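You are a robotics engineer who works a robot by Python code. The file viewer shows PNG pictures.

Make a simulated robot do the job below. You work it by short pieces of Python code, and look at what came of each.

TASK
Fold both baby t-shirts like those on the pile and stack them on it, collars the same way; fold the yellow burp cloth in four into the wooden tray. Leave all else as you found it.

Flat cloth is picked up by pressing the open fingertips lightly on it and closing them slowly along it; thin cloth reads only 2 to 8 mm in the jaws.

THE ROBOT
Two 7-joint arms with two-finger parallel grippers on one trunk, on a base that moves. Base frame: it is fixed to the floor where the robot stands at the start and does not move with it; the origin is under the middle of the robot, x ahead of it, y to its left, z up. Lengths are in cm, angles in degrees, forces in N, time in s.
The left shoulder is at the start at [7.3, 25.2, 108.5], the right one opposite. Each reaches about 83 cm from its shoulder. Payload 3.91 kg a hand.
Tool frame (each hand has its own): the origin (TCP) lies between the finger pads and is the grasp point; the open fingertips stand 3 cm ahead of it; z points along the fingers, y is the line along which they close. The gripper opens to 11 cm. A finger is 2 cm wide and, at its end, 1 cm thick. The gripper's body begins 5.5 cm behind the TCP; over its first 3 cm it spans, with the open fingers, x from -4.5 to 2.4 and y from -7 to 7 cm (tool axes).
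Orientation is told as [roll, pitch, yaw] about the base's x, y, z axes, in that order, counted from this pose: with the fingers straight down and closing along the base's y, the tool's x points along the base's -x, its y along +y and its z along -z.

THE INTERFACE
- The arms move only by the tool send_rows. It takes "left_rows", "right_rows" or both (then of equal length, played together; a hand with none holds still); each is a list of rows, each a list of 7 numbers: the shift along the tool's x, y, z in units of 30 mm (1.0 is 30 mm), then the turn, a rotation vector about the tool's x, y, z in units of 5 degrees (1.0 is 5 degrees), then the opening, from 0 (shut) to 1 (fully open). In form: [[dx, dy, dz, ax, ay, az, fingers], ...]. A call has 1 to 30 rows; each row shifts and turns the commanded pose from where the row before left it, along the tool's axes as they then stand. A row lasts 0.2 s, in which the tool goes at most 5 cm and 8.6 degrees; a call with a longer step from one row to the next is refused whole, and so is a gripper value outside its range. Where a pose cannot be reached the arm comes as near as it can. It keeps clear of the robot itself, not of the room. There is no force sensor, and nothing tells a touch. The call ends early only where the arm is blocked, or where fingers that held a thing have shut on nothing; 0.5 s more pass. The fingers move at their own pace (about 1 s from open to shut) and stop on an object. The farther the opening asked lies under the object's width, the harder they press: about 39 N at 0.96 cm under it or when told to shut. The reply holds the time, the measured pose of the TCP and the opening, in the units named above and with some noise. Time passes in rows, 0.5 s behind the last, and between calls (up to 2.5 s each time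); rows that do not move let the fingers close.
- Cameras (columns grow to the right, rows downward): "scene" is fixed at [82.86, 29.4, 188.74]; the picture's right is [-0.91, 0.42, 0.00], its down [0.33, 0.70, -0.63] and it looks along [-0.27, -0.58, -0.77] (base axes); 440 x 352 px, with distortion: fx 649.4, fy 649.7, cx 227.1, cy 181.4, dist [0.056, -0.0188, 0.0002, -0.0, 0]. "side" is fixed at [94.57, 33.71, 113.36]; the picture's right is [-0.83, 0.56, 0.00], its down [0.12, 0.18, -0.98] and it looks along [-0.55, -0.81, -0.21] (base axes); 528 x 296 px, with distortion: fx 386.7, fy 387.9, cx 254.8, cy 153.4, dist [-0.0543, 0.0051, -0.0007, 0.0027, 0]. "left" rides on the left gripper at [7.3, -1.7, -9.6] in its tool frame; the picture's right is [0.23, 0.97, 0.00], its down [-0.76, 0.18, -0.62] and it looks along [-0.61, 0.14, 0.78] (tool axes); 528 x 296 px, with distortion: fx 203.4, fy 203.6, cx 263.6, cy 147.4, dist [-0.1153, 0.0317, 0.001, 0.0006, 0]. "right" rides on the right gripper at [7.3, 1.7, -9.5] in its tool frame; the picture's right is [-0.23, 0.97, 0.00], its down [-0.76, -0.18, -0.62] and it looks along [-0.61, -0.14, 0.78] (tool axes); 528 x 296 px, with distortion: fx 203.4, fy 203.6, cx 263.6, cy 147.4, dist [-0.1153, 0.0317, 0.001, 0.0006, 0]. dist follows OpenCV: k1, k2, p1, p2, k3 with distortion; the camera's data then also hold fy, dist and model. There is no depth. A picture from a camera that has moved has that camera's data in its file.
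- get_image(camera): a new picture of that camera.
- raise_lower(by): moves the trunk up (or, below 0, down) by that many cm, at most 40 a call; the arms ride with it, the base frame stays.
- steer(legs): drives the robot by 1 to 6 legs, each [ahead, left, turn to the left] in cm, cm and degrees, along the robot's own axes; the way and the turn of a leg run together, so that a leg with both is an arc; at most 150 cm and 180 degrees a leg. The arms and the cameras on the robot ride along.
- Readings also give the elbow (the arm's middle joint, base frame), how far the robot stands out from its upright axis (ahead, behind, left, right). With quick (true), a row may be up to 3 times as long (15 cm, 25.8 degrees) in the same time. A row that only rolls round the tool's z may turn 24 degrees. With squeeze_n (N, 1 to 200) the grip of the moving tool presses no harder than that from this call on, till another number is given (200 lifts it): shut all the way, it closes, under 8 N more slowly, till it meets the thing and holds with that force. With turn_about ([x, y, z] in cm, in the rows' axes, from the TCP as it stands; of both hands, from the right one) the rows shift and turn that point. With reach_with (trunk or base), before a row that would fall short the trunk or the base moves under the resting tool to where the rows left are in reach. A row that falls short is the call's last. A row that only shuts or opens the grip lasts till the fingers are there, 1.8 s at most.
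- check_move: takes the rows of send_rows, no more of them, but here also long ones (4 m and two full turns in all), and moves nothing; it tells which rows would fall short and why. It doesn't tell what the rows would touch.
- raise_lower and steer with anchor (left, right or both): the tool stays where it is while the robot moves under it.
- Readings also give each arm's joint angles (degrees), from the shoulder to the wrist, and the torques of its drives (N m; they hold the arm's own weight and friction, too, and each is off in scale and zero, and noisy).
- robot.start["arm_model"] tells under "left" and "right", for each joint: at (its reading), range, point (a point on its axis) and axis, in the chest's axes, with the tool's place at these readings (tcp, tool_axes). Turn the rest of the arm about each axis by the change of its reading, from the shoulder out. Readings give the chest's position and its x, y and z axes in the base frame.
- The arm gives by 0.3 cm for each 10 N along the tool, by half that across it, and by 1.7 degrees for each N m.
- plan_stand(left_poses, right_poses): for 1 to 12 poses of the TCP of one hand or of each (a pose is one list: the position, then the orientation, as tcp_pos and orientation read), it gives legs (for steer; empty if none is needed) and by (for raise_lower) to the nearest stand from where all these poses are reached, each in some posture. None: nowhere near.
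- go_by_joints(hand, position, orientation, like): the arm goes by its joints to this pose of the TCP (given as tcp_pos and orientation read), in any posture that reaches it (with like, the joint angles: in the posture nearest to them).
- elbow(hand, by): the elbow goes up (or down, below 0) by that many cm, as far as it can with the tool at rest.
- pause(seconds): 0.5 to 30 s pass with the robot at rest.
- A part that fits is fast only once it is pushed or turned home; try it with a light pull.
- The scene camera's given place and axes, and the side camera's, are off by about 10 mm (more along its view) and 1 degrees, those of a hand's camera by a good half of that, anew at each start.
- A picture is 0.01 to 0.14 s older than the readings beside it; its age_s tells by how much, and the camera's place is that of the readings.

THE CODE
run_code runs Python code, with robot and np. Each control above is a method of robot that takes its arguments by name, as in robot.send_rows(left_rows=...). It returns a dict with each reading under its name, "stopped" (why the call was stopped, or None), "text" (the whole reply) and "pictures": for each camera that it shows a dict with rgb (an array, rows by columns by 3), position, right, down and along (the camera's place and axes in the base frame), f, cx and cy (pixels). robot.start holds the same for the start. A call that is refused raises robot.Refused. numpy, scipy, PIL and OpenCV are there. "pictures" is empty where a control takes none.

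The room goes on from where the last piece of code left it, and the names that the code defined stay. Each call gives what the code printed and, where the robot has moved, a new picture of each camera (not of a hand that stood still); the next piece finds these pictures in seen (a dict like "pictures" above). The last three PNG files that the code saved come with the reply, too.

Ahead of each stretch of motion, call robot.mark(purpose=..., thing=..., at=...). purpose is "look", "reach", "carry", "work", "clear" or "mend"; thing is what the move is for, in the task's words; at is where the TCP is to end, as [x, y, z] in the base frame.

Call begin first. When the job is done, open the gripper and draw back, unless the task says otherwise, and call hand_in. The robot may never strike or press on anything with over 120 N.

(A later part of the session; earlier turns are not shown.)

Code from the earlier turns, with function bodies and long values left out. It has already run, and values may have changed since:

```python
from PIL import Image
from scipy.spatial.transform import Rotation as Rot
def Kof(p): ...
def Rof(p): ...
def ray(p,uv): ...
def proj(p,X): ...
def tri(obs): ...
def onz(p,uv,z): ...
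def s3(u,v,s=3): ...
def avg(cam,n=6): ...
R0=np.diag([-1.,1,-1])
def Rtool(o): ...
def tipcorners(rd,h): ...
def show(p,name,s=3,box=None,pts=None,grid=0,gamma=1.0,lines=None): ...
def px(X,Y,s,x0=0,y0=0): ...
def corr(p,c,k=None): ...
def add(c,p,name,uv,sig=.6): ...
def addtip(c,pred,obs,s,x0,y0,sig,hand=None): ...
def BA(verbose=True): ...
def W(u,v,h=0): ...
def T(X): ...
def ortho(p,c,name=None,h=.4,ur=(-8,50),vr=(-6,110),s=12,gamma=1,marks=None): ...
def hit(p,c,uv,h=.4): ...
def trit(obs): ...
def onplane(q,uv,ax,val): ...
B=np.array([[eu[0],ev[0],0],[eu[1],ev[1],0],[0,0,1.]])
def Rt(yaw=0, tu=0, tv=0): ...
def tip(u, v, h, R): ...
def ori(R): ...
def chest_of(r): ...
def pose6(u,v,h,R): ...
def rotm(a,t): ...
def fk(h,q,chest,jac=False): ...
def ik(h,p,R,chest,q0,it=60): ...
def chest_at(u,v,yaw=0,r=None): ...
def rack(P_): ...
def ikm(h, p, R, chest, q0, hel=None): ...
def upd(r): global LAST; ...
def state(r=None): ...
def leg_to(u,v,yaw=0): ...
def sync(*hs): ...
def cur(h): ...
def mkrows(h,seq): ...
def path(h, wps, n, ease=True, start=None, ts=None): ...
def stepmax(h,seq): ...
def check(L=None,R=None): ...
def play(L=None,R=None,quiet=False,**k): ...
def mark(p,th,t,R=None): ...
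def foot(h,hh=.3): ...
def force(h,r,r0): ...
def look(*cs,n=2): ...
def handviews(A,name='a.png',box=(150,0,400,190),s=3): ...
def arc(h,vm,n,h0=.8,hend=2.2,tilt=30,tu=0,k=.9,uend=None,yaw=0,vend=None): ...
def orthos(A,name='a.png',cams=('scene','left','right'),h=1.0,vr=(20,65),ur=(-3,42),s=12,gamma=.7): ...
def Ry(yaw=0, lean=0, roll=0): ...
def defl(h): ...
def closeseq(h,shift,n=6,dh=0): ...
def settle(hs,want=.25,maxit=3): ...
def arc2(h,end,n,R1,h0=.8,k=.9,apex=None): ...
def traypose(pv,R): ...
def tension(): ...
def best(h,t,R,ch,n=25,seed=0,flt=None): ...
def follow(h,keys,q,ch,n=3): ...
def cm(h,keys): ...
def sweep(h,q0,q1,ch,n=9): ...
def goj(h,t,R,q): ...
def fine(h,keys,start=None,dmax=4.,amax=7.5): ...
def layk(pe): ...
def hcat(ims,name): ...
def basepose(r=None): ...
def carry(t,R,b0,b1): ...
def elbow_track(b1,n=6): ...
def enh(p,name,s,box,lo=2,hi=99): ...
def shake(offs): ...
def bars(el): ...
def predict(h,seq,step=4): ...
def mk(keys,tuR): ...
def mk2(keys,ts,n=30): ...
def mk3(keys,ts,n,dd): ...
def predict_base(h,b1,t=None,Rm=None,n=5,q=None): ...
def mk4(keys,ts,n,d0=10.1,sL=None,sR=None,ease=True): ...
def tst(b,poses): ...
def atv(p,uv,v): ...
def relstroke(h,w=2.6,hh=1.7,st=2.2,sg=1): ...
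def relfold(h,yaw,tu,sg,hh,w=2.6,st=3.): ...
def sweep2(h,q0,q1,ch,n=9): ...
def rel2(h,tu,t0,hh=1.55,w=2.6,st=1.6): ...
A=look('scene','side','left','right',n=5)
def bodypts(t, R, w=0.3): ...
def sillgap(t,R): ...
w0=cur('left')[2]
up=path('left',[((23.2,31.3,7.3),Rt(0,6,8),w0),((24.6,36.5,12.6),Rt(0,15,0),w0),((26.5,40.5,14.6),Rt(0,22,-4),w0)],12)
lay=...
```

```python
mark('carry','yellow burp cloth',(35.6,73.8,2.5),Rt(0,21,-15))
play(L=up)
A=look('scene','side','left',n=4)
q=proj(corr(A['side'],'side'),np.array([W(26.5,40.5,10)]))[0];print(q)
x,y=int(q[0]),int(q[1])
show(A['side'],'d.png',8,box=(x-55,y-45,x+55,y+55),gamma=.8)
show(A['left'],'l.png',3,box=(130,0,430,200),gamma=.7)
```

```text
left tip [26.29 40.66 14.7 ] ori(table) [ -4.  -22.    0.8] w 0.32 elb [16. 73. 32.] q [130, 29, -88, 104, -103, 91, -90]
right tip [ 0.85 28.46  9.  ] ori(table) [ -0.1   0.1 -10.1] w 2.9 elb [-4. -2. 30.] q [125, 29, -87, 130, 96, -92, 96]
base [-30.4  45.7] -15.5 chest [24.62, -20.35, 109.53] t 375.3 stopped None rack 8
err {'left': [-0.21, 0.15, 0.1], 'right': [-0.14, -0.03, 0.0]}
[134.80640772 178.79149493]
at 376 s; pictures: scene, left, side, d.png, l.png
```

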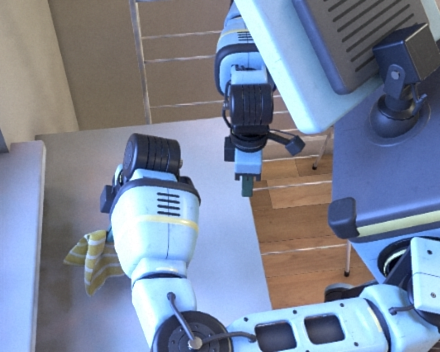

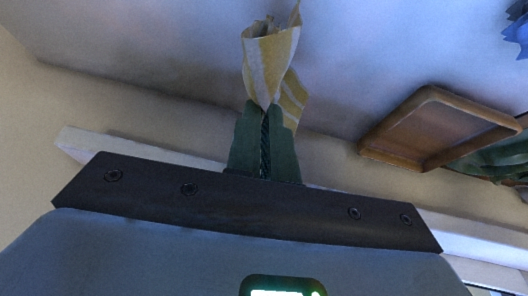

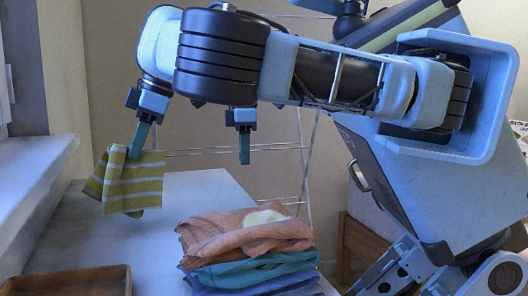

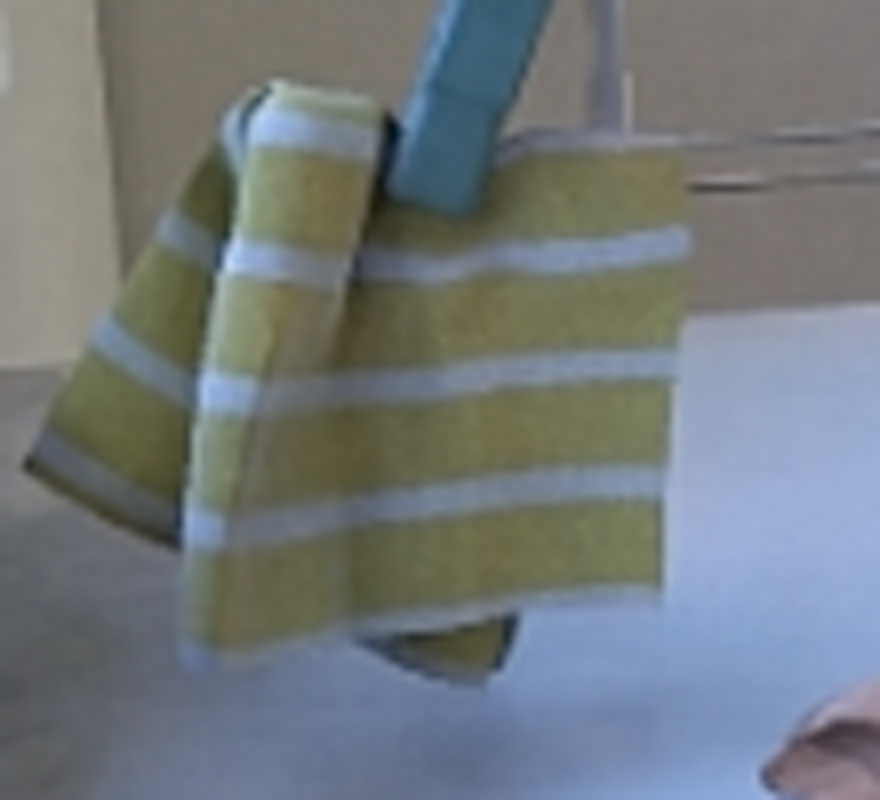

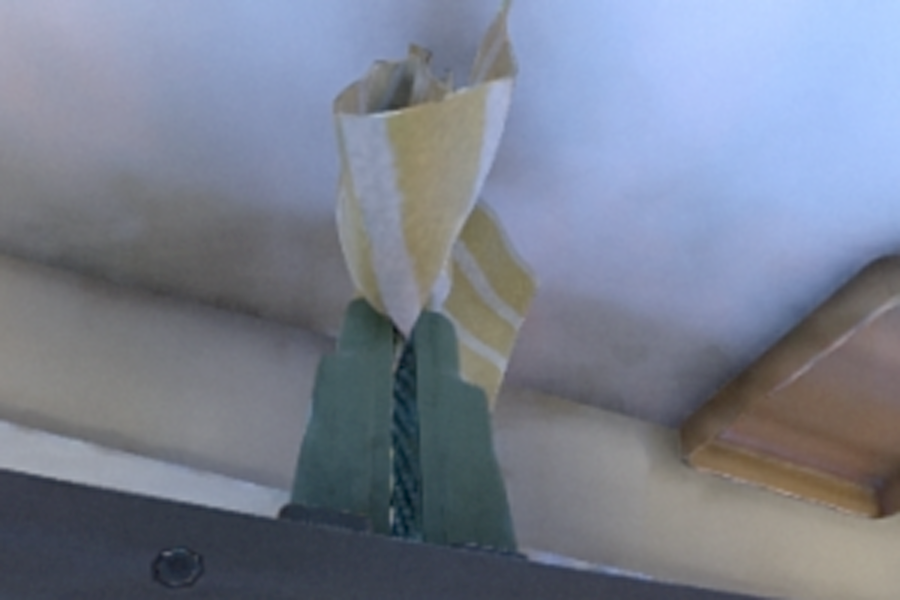

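```python
s1=path('left',[((29,42,14.1),Rt(0,8,-5),w0),((31.2,45.8,11.2),Rt(0,4,-9),w0),((33.5,50,8.4),Rt(0,13,-12),w0),((35.3,54,6.2),Rt(0,22,-14),w0),((35.8,58.5,4.8),Rt(0,24,-15),w0)],16,ts=[0,6,11.5,17,22,26.5])
print([round(sillgap(t,R),1) for t,R,w in s1])
if check(L=s1) and min(sillgap(t,R) for t,R,w in s1)>1.0:
    play(L=s1)
    A=look('scene','side','left',n=4)
    q=proj(corr(A['side'],'side'),np.array([W(35,54,3)]))[0];x,y=int(q[0]),int(q[1])
    show(A['side'],'d.png',8,box=(max(x-55,0),y-45,x+65,min(y+45,296)),gamma=.8)
    show(A['left'],'l.png',3,box=(100,0,430,200),gamma=.7)
    orthos(A,'a.png',cams=('scene','left'),h=1.0,vr=(42,80),ur=(20,47),s=18)
```

```text
[np.float64(12.7), np.float64(11.8), np.float64(10.7), np.float64(9.5), np.float64(8.2), np.float64(6.5), np.float64(4.7), np.float64(3.6), np.float64(2.8), np.float64(2.3), np.float64(2.0), np.float64(1.8), np.float64(1.8), np.float64(1.7), np.float64(1.6), np.float64(1.7)]
left 16 step (np.float64(2.3), np.float64(3.9))
check: every row is in reach
left tip [35.65 58.59  4.8 ] ori(table) [-15.9 -23.9   3.3] w 0.32 elb [ 9. 89. 25.] q [114, 60, -86, 105, -108, 64, -117]
right tip [ 0.86 28.47  8.99] ori(table) [ -0.1   0.1 -10.1] w 2.9 elb [-4. -2. 30.] q [125, 29, -86, 130, 97, -92, 96]
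base [-30.4  45.7] -15.5 chest [24.68, -20.35, 109.4] t 379.6 stopped None rack 8
err {'left': [-0.15, 0.09, -0.0], 'right': [-0.14, -0.03, -0.01]}
at 380 s; pictures: scene, left, side, d.png, l.png, a.png
```

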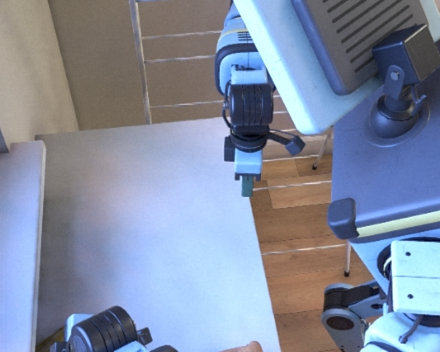

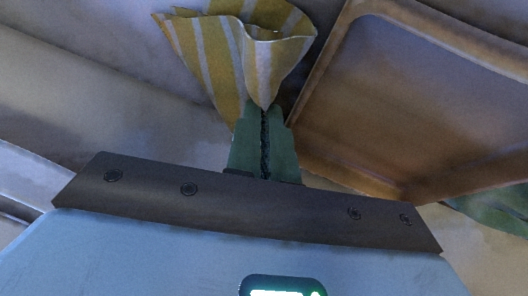

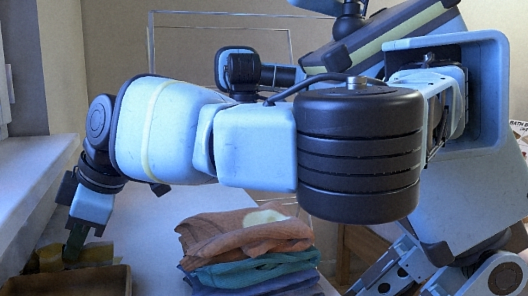

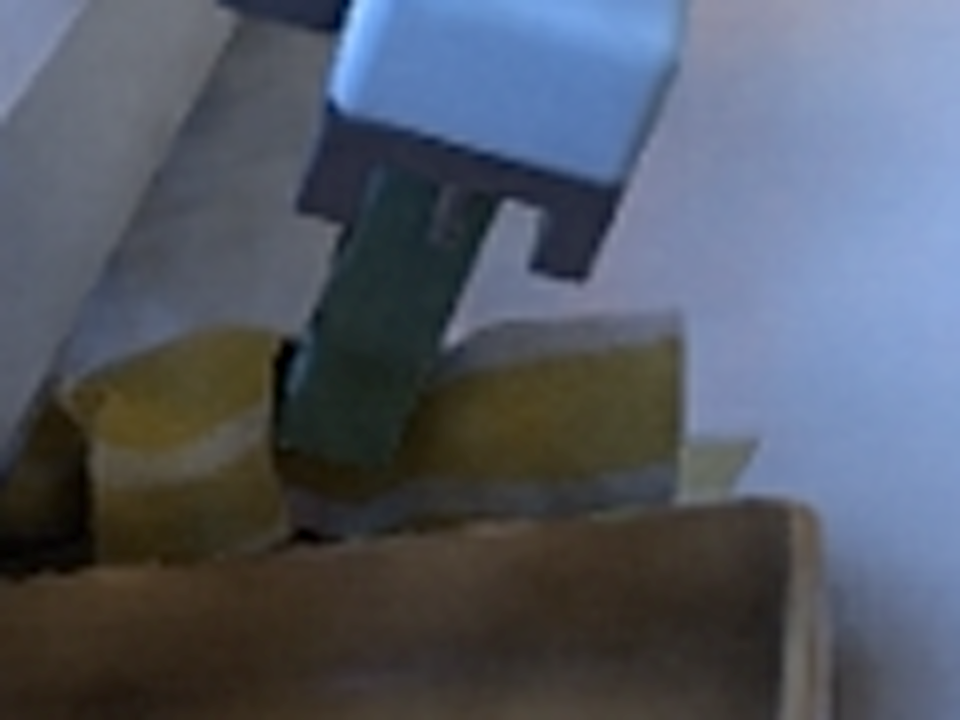

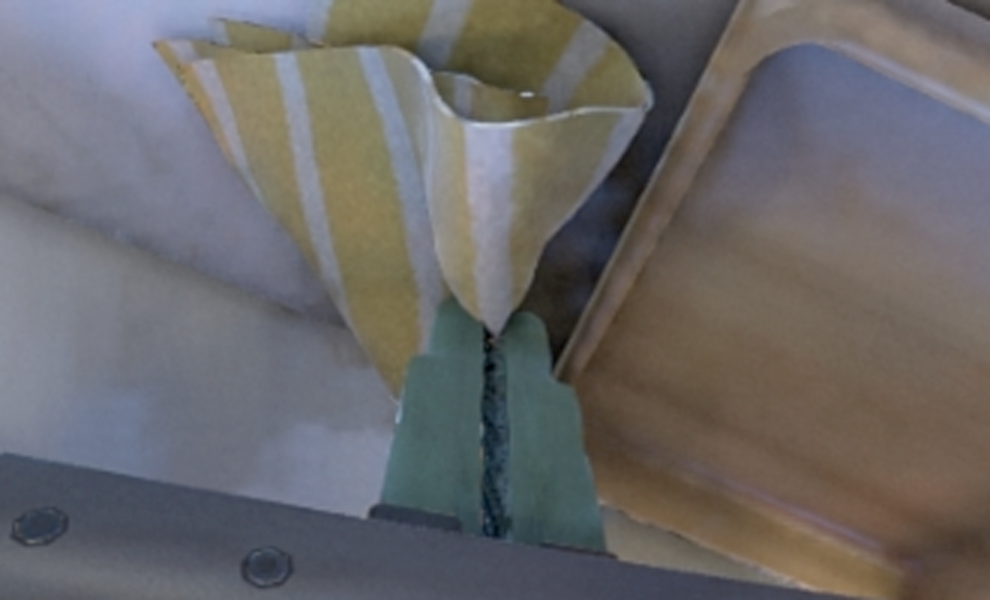

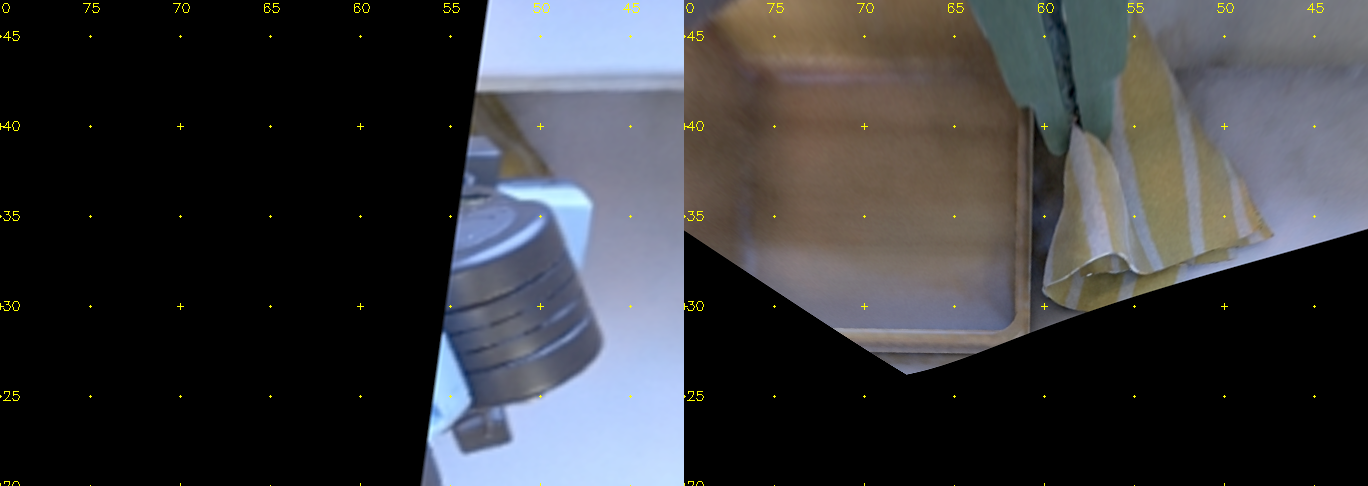

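```python
def rpy(R): return Rot.from_matrix(R@R0.T).as_euler('xyz',degrees=True).tolist()
def Rc(head,lean): # clamp from the front: fingers toward +u (heading to +v), closing nearly vertical, camera toward -v
    return B@Rot.from_euler('z',head,degrees=True).as_matrix()@B.T@Rt(90,lean,0)
for v in(48,51):
  for head,lean in((15,80),(15,65),(0,80),(0,65)):
    R=Rc(head,lean);r=robot.plan_stand(left_poses=[list(tip(-1,v,.5,R))+rpy(R)])
    print(v,head,lean,r['text'][:200])
print(robot.start['arm_model']['left'])
```

```text
48 15 80 legs: [[-7.5, -7.5, 0.0]]
by: 10.0
48 15 65 legs: [[-15.0, 0.0, 0.0]]
by: 0.0
48 0 80 legs: [[-7.5, -7.5, 0.0]]
by: 10.0
48 0 65 legs: [[-15.0, -7.5, 0.0]]
by: 0.0
51 15 80 legs: [[-7.5, -7.5, 0.0]]
by: 10.0
51 15 65 legs: [[-7.5, 0.0, 0.0]]
by: 10.0
51 0 80 legs: [[0.0, -15.0, 0.0]]
by: 10.0
51 0 65 legs: [[-15.0, 0.0, 0.0]]
by: 0.0
{'at': [137.49, 9.73, -85.1, 96.26, -72.71, 96.11, -92.11], 'range': [[-66.0, 170.0], [-23.0, 147.0], [-147.0, 147.0], [2.0, 144.0], [-164.0, 164.0], [-115.0, 115.0], [-172.0, 172.0]], 'point': [[2.0, 18.2, 0.0], [2.0, 25.2, 0.0], [8.65, 26.89, 7.25], [24.32, 27.88, 24.73], [26.1, 18.28, 27.95], [25.64, -2.49, 30.07], [28.45, -2.45, 25.35]], 'axis': [[0.0, -1.0, 0.0], [-0.7372, 0.0, 0.6757], [-0.666, -0.169, -0.7266], [0.7443, -0.0842, -0.6626], [0.0221, 0.9946, -0.1015], [0.8586, 0.0331, 0.5116], [-0.5117, -0.008, 0.8592]], 'slides': [False, False, False, False, False, False, False], 'tcp': [35.36, -2.34, 13.75], 'tool_axes': [[-0.8592, 0.0037, -0.5116], [-0.0009, 1.0, 0.0088], [0.5117, 0.008, -0.8592]]}
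at 380 s; pictures: scene, side
```

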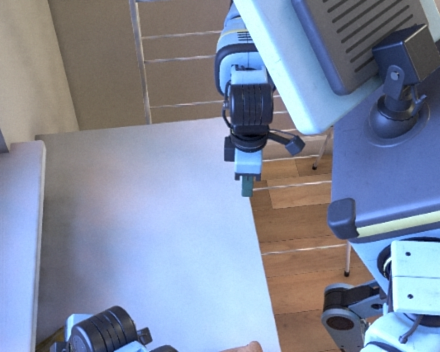

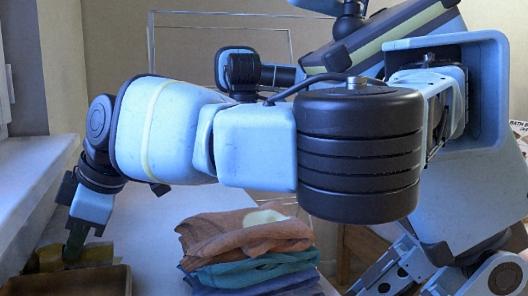

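```python
s2=path('left',[((34,55.5,8.6),Rt(12,14,-10),w0),((32,49.5,10.4),Rt(45,4,-2),w0),((28,44.5,8.3),Rt(80,6,0),w0),((23.5,43,4.6),Rt(90,11,0),w0),((19,43,1.9),Rt(90,13,0),w0)],22)
rl=[((18.6,43,1.9),Rt(90,10,0),.9),((18.2,43,1.9),Rt(90,7,0),1.8),((17.8,43,2.1),Rt(90,4,0),2.7),((17.7,43,3.2),Rt(90,2,0),3.4)]
rl2=path('left',[((18.5,44,6.5),Rt(90,0,0),4),((21,47,9),Rt(90,0,0),4)],5,start=rl[-1])
print(min(sillgap(t,R) for t,R,w in s2));predict('left',s2+rl+rl2)
if check(L=s2+rl+rl2):
    mark('mend','yellow burp cloth',(19,43,1.9),Rt(90,13,0))
    r=play(L=s2,quiet=True)
    if not r['stopped']:
        play(L=rl+rl2)
    A=look('scene','side','left',n=4)
    q=proj(corr(A['side'],'side'),np.array([W(24,44,2)]))[0];x,y=int(q[0]),int(q[1])
    show(A['side'],'d.png',8,box=(max(x-60,0),y-45,x+60,min(y+35,296)),gamma=.8)
    show(A['left'],'l.png',2,gamma=.7)
    orthos(A,'a.png',cams=('scene','left'),h=1.0,vr=(30,62),ur=(10,40),s=20)
```

```text
2.0150256294062387
left [([12, 86, 27], np.float64(0.0)), ([14, 80, 28], np.float64(0.0)), ([16, 76, 29], np.float64(0.0)), ([16, 74, 28], np.float64(0.0)), ([16, 74, 26], np.float64(0.0)), ([16, 74, 25], np.float64(0.0)), ([16, 75, 26], np.float64(0.0))]
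left 31 step (np.float64(2.8), np.float64(6.2))
check: every row is in reach
left tip [20.86 47.14  9.05] ori(table) [ 0.  -0.2 89.8] w 3.92 elb [15. 77. 28.] q [121, 37, -83, 106, -88, 97, -5]
right tip [ 0.86 28.48  8.99] ori(table) [ -0.1   0.1 -10.1] w 2.9 elb [-4. -2. 30.] q [125, 29, -86, 130, 97, -92, 96]
base [-30.4  45.7] -15.5 chest [24.66, -20.33, 109.49] t 386.8 stopped None rack 8
err {'left': [-0.14, 0.13, 0.05], 'right': [-0.14, -0.02, -0.01]}
at 387 s; pictures: scene, left, side, d.png, l.png, a.png
```

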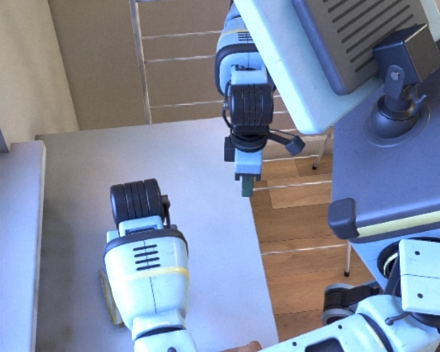

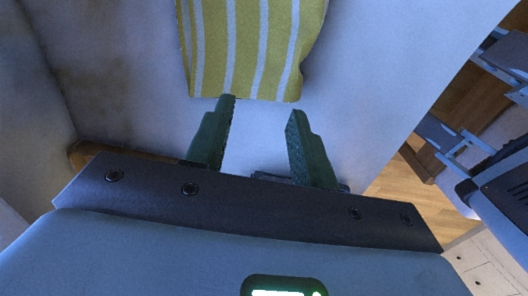

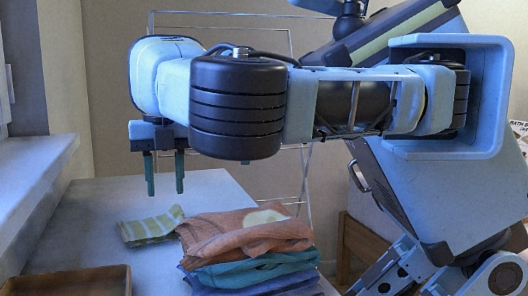

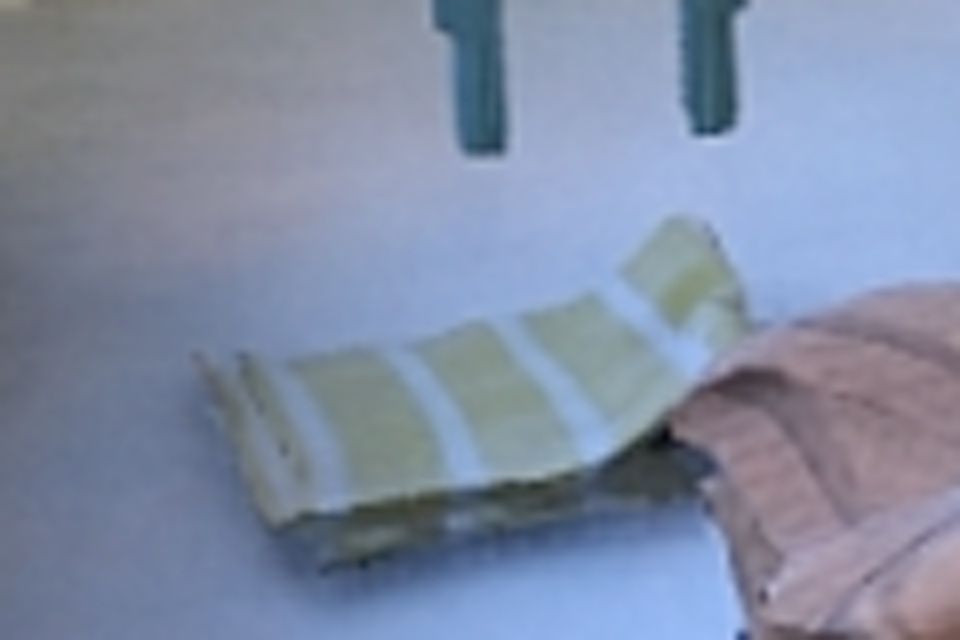

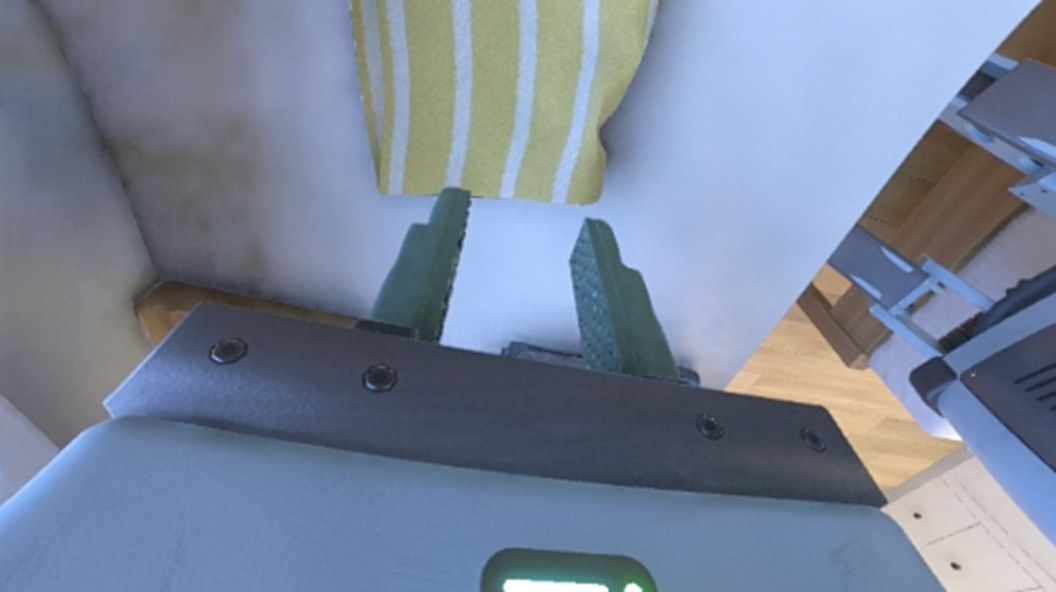

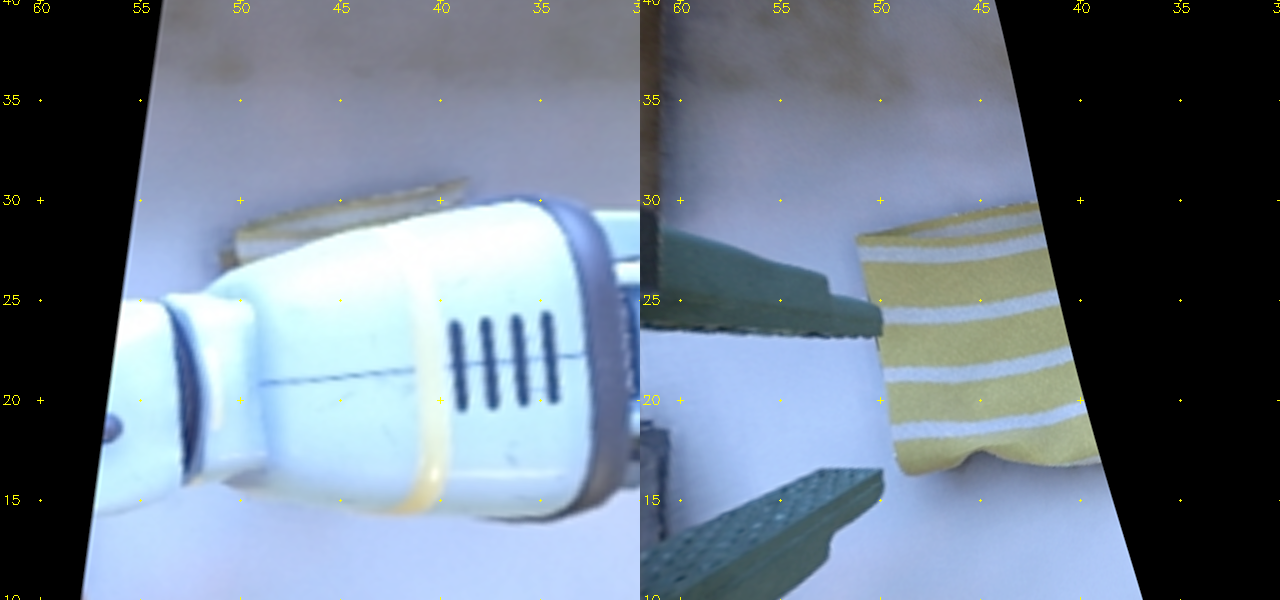

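```python
s3=path('left',[((18,42,8.5),Ry(97,-9),5.0)],5)
mark('reach','yellow burp cloth',(18,42.8,.9),Ry(98))
play(L=s3)
A=look('scene','side','left',n=5)
q=proj(corr(A['side'],'side'),np.array([W(24,44,2)]))[0];x,y=int(q[0]),int(q[1])
show(A['side'],'d.png',10,box=(max(x-50,0),y-30,x+50,min(y+30,296)),gamma=.8)
show(A['left'],'l.png',4,box=(100,0,380,170),gamma=.8)
orthos(A,'a.png',cams=('scene','left'),h=1.0,vr=(30,56),ur=(10,36),s=25)
```

```text
left tip [17.78 42.09  8.48] ori(table) [ 0.1  9.  96.9] w 5.12 elb [16. 76. 27.] q [118, 35, -82, 112, -91, 88, 9]
right tip [ 0.85 28.47  8.99] ori(table) [ -0.1   0.1 -10.1] w 2.9 elb [-4. -2. 30.] q [125, 29, -87, 130, 96, -92, 96]
base [-30.4  45.7] -15.5 chest [24.64, -20.37, 109.55] t 388.4 stopped None rack 8
err {'left': [-0.21, 0.09, -0.02], 'right': [-0.15, -0.02, -0.01]}
at 388 s; pictures: scene, left, side, d.png, l.png, a.png
```

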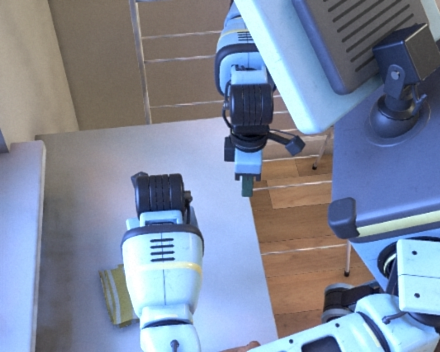

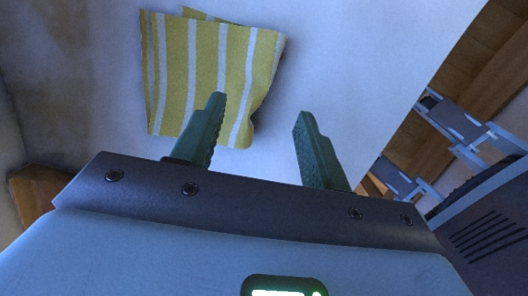

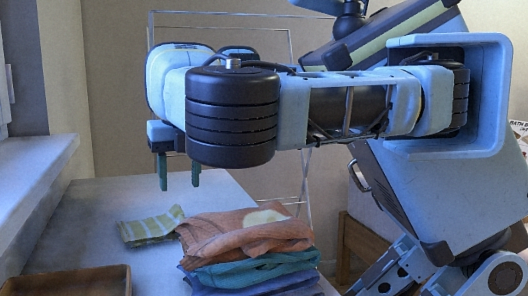

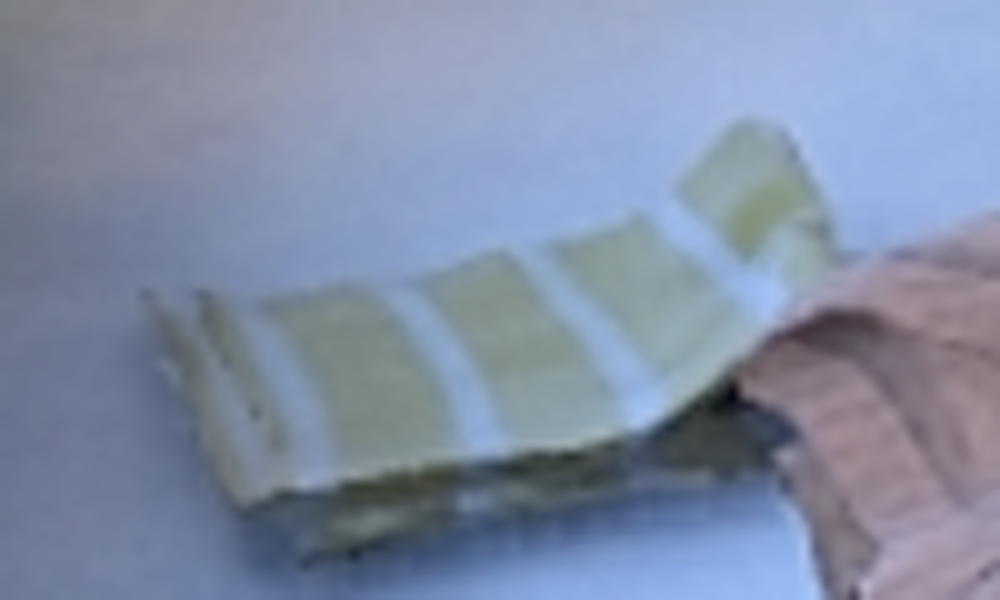

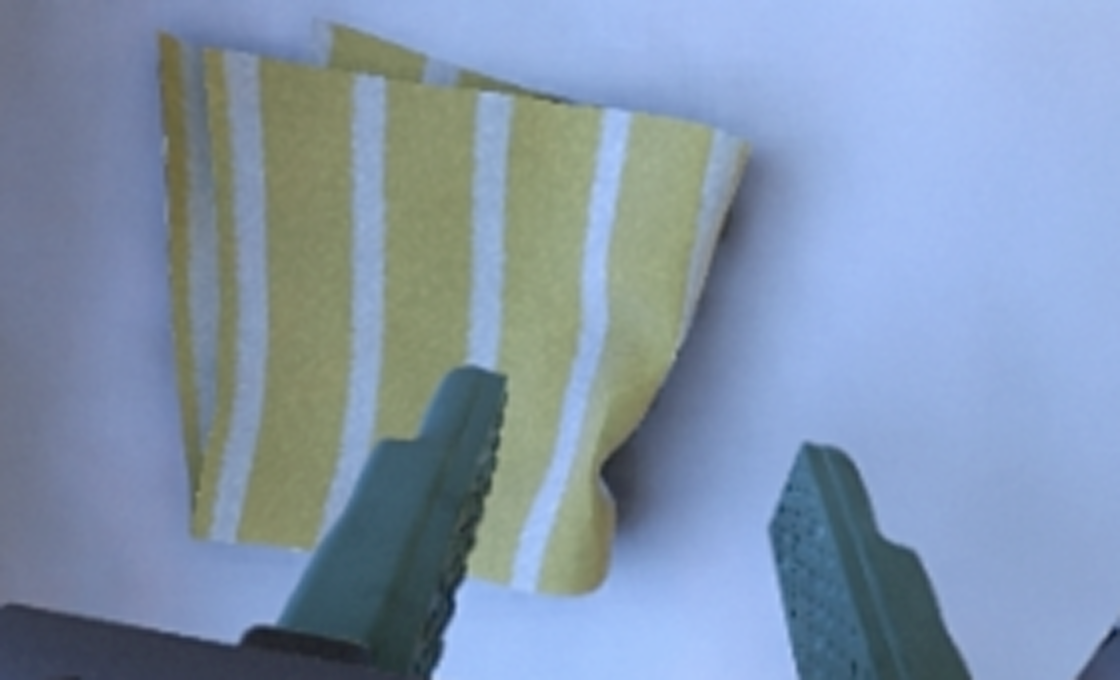

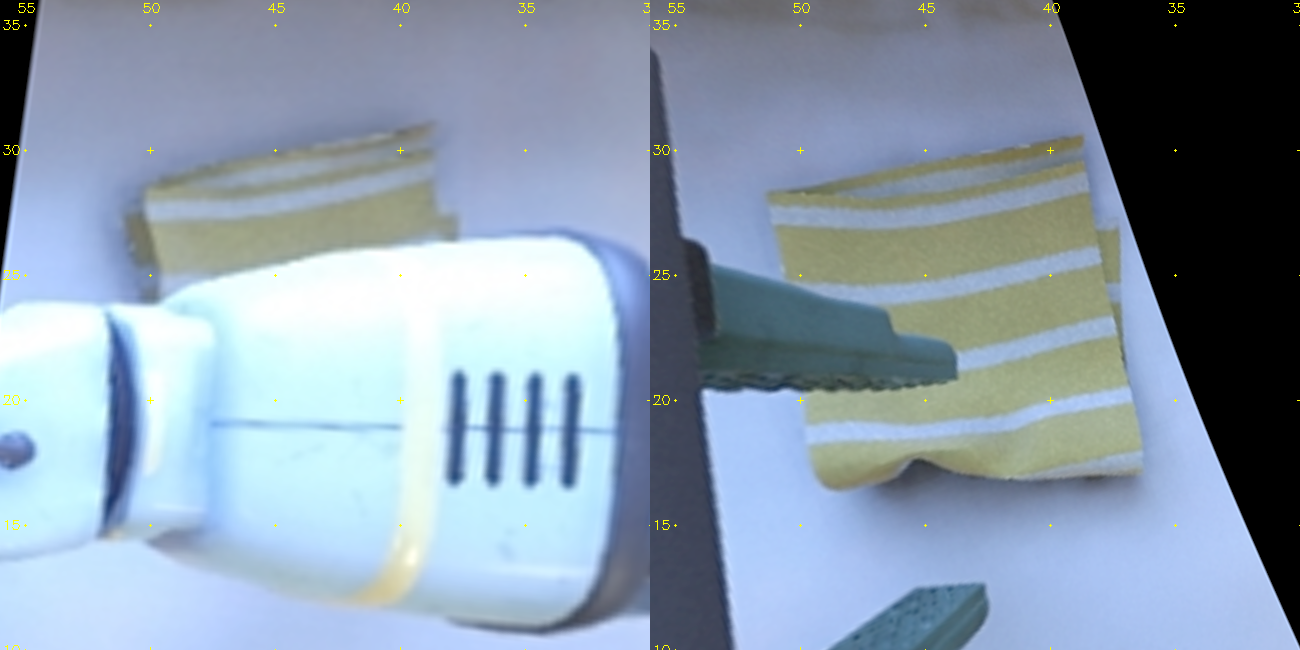

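```python
t,R,w=cur('left');Rb=B.T@R
def TW(P): return np.array([W(*p) for p in P])
def boxlines(t,R,x,y,z):
    Rb=B.T@R;c=lambda i,j,k:np.array(t)+Rb@np.array([x[i],y[j],z[k]-3])
    return [TW([c(0,0,k),c(1,0,k),c(1,1,k),c(0,1,k),c(0,0,k)]) for k in(0,1)]+[TW([c(i,j,0),c(i,j,1)]) for i in(0,1) for j in(0,1)]
a=show(A['side'],None,8,box=(135,95,215,195),gamma=.7)
tr,Rr,_=cur('right')
b=show(corr(A['scene'],'scene'),None,8,box=(210,105,310,205),gamma=.7,lines=boxlines(tr,Rr,(-4.8,-2.4),(-3,3),(-6.5,-11.5))+boxlines(tr,Rr,(6.5,10),(0,3.4),(-8,-11.5)))
Image.fromarray(np.hstack([a,b])).save('a.png')
show(corr(A['side'],'side'),'d.png',4,box=(0,90,330,296),gamma=.7,lines=[TW([(38.8,10,16),(38.8,80,16)]),TW([(38.8,10,13),(38.8,80,13)]),TW([(21,60,8),(21,74,8),(21,74,11),(21,60,11),(21,60,8)]),TW([(27.5,61.3,2.9),(44,61.3,2.9)]),TW([(27.5,61.3,2.9),(27.5,78,2.9)])]);
```

```text
at 388 s; pictures: a.png, d.png
```

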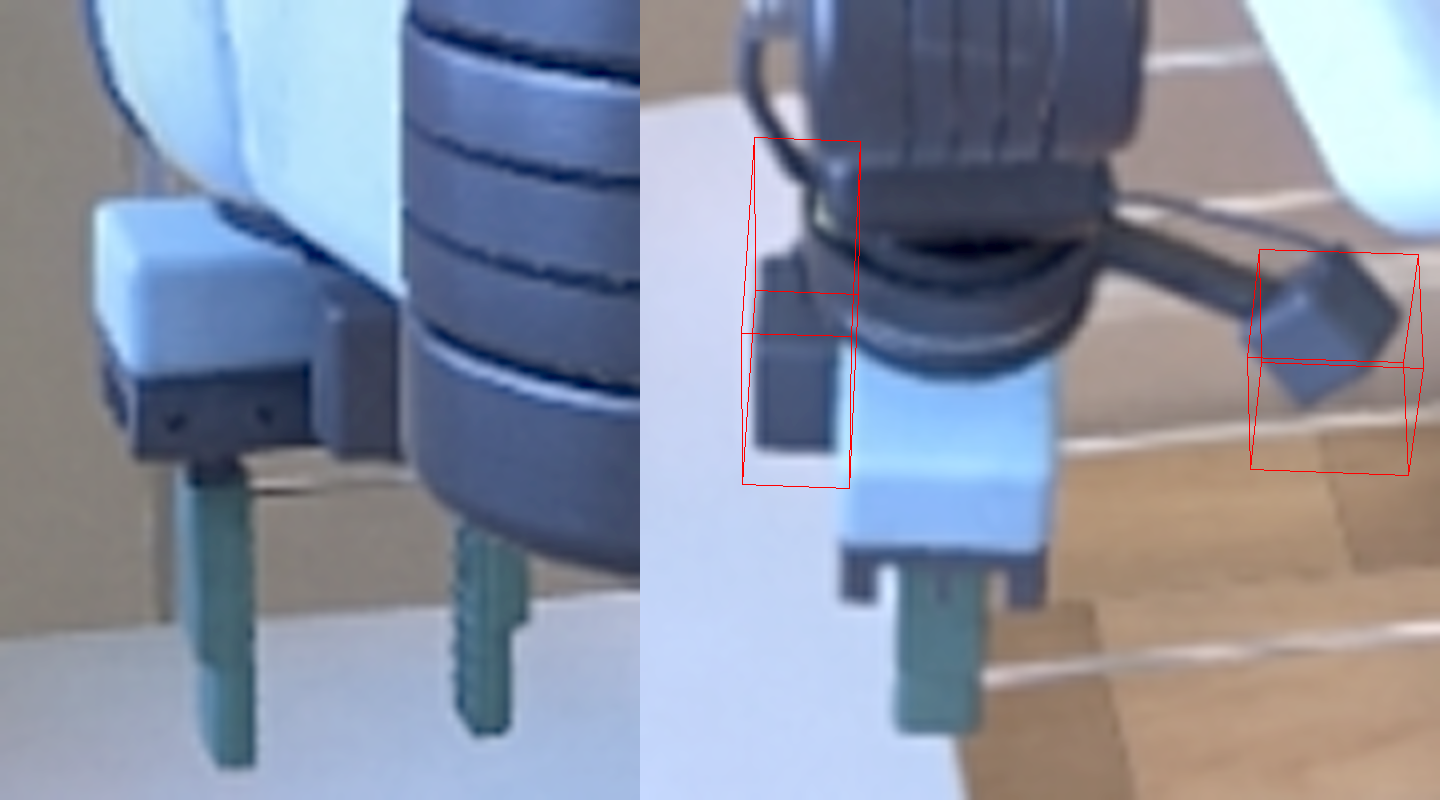

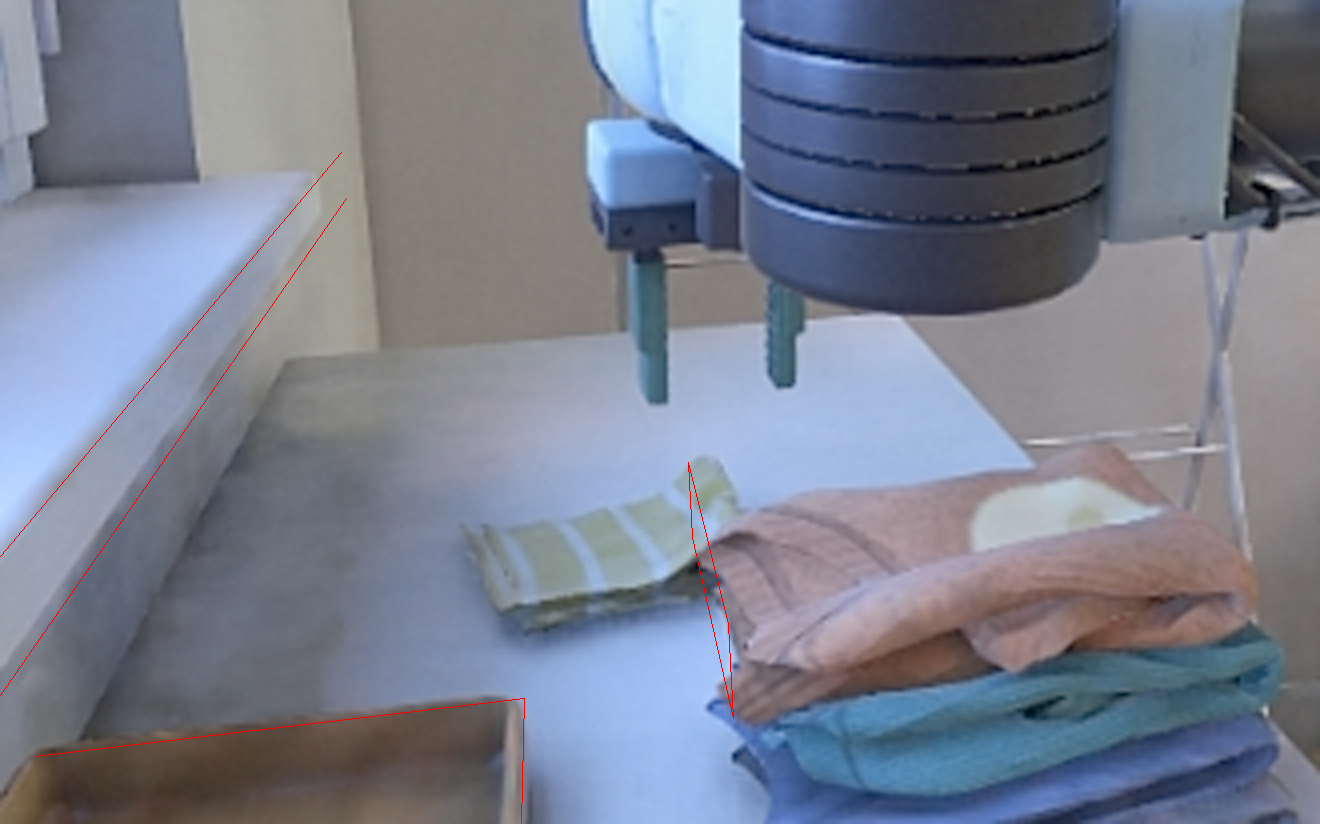

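```python
def bodypts(t,R,w=0.3):
    Rb=B.T@R;P=[[x,y,z] for x in(-2.4,2.4) for y in np.linspace(-7,7,5) for z in np.linspace(-5.5,-11,6)]
    P+=[[-4.6,y,z] for y in(-2.5,0,2.5) for z in np.linspace(-5.5,-11.5,7)]
    P+=[[4.8*np.cos(a),4.8*np.sin(a),z] for a in np.linspace(0,2*np.pi,12) for z in(-11.5,-13,-15,-18)]
    P+=[[x,y,z] for x in(-1,1) for y in(-1.5,1.5) for z in np.linspace(3,-5.5,6)]
    return np.array(t)+(np.array(P)-[0,0,3])@Rb.T
s4=path('left',[((18.9,42.3,4.2),Ry(96,-2),5.6),((19.0,42.4,.85),Ry(96),5.6)],6)
play(L=s4);print('defl',defl('left'))
A=look('side','left',n=4)
q=proj(corr(A['side'],'side'),np.array([W(24,44,2)]))[0];x,y=int(q[0]),int(q[1])
show(A['side'],'d.png',10,box=(max(x-50,0),y-30,x+50,min(y+30,296)),gamma=.8)
show(A['left'],'l.png',3,box=(60,0,420,200),gamma=.7);
```

```text
left tip [18.89 42.46  0.93] ori(table) [-0.2  0.  96. ] w 5.42 elb [16. 73. 24.] q [114, 30, -89, 105, -97, 89, 6]
right tip [ 0.85 28.46  9.  ] ori(table) [ -0.1   0.1 -10.1] w 2.9 elb [-4. -2. 30.] q [125, 29, -87, 130, 96, -92, 96]
base [-30.4  45.7] -15.5 chest [24.64, -20.37, 109.55] t 390.0 stopped None rack 8
err {'left': [-0.13, 0.06, 0.08], 'right': [-0.14, -0.03, 0.0]}
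defl 0.08
at 390 s; pictures: scene, left, side, d.png, l.png
```

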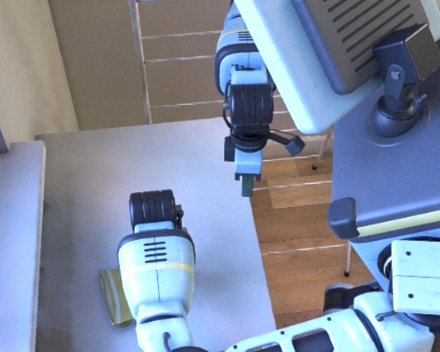

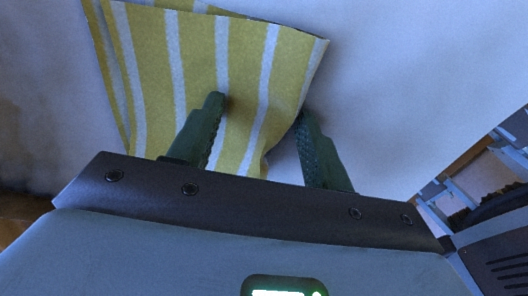

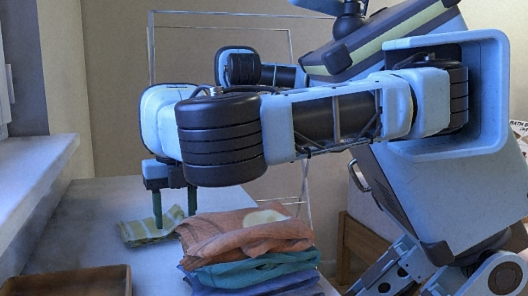

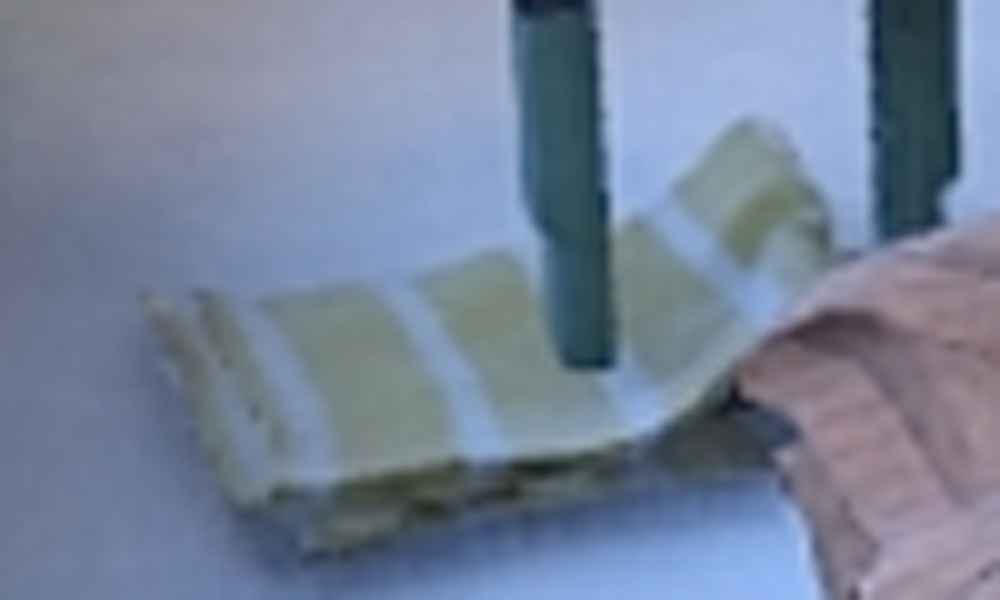

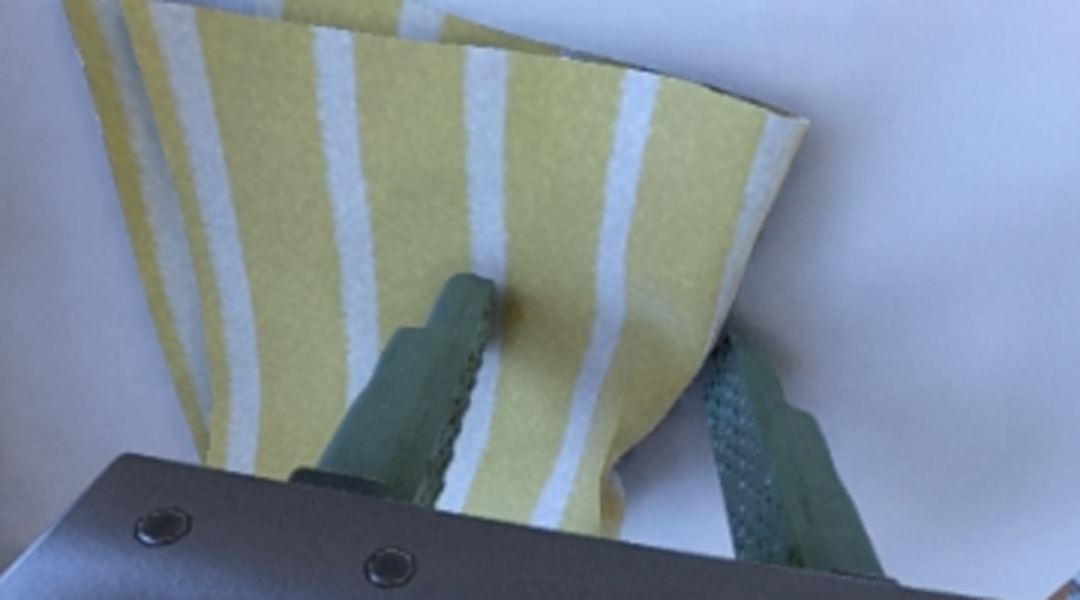

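```python
cs=closeseq('left',-.7,8,-.1)
play(L=cs[:4]);print('defl',defl('left'))
A=look('scene','side','left',n=4)
show(A['side'],'d.png',10,box=(max(x-50,0),y-30,x+50,min(y+30,296)),gamma=.8)
show(A['left'],'l.png',3,box=(60,0,420,200),gamma=.7)
orthos(A,'a.png',cams=('scene','left'),h=1.0,vr=(30,56),ur=(10,36),s=25)
```

```text
left tip [19.23 42.53  0.9 ] ori(table) [-0.2  0.1 95.9] w 2.83 elb [16. 73. 24.] q [114, 30, -89, 104, -97, 89, 6]
right tip [ 0.84 28.47  9.  ] ori(table) [ -0.1   0.1 -10.1] w 2.9 elb [-4. -2. 30.] q [125, 29, -87, 130, 96, -92, 96]
base [-30.4  45.7] -15.5 chest [24.62, -20.37, 109.55] t 400.8 stopped None rack 8
err {'left': [-0.13, 0.1, 0.15], 'right': [-0.16, -0.03, 0.0]}
defl 0.15
at 401 s; pictures: scene, left, side, d.png, l.png, a.png
```

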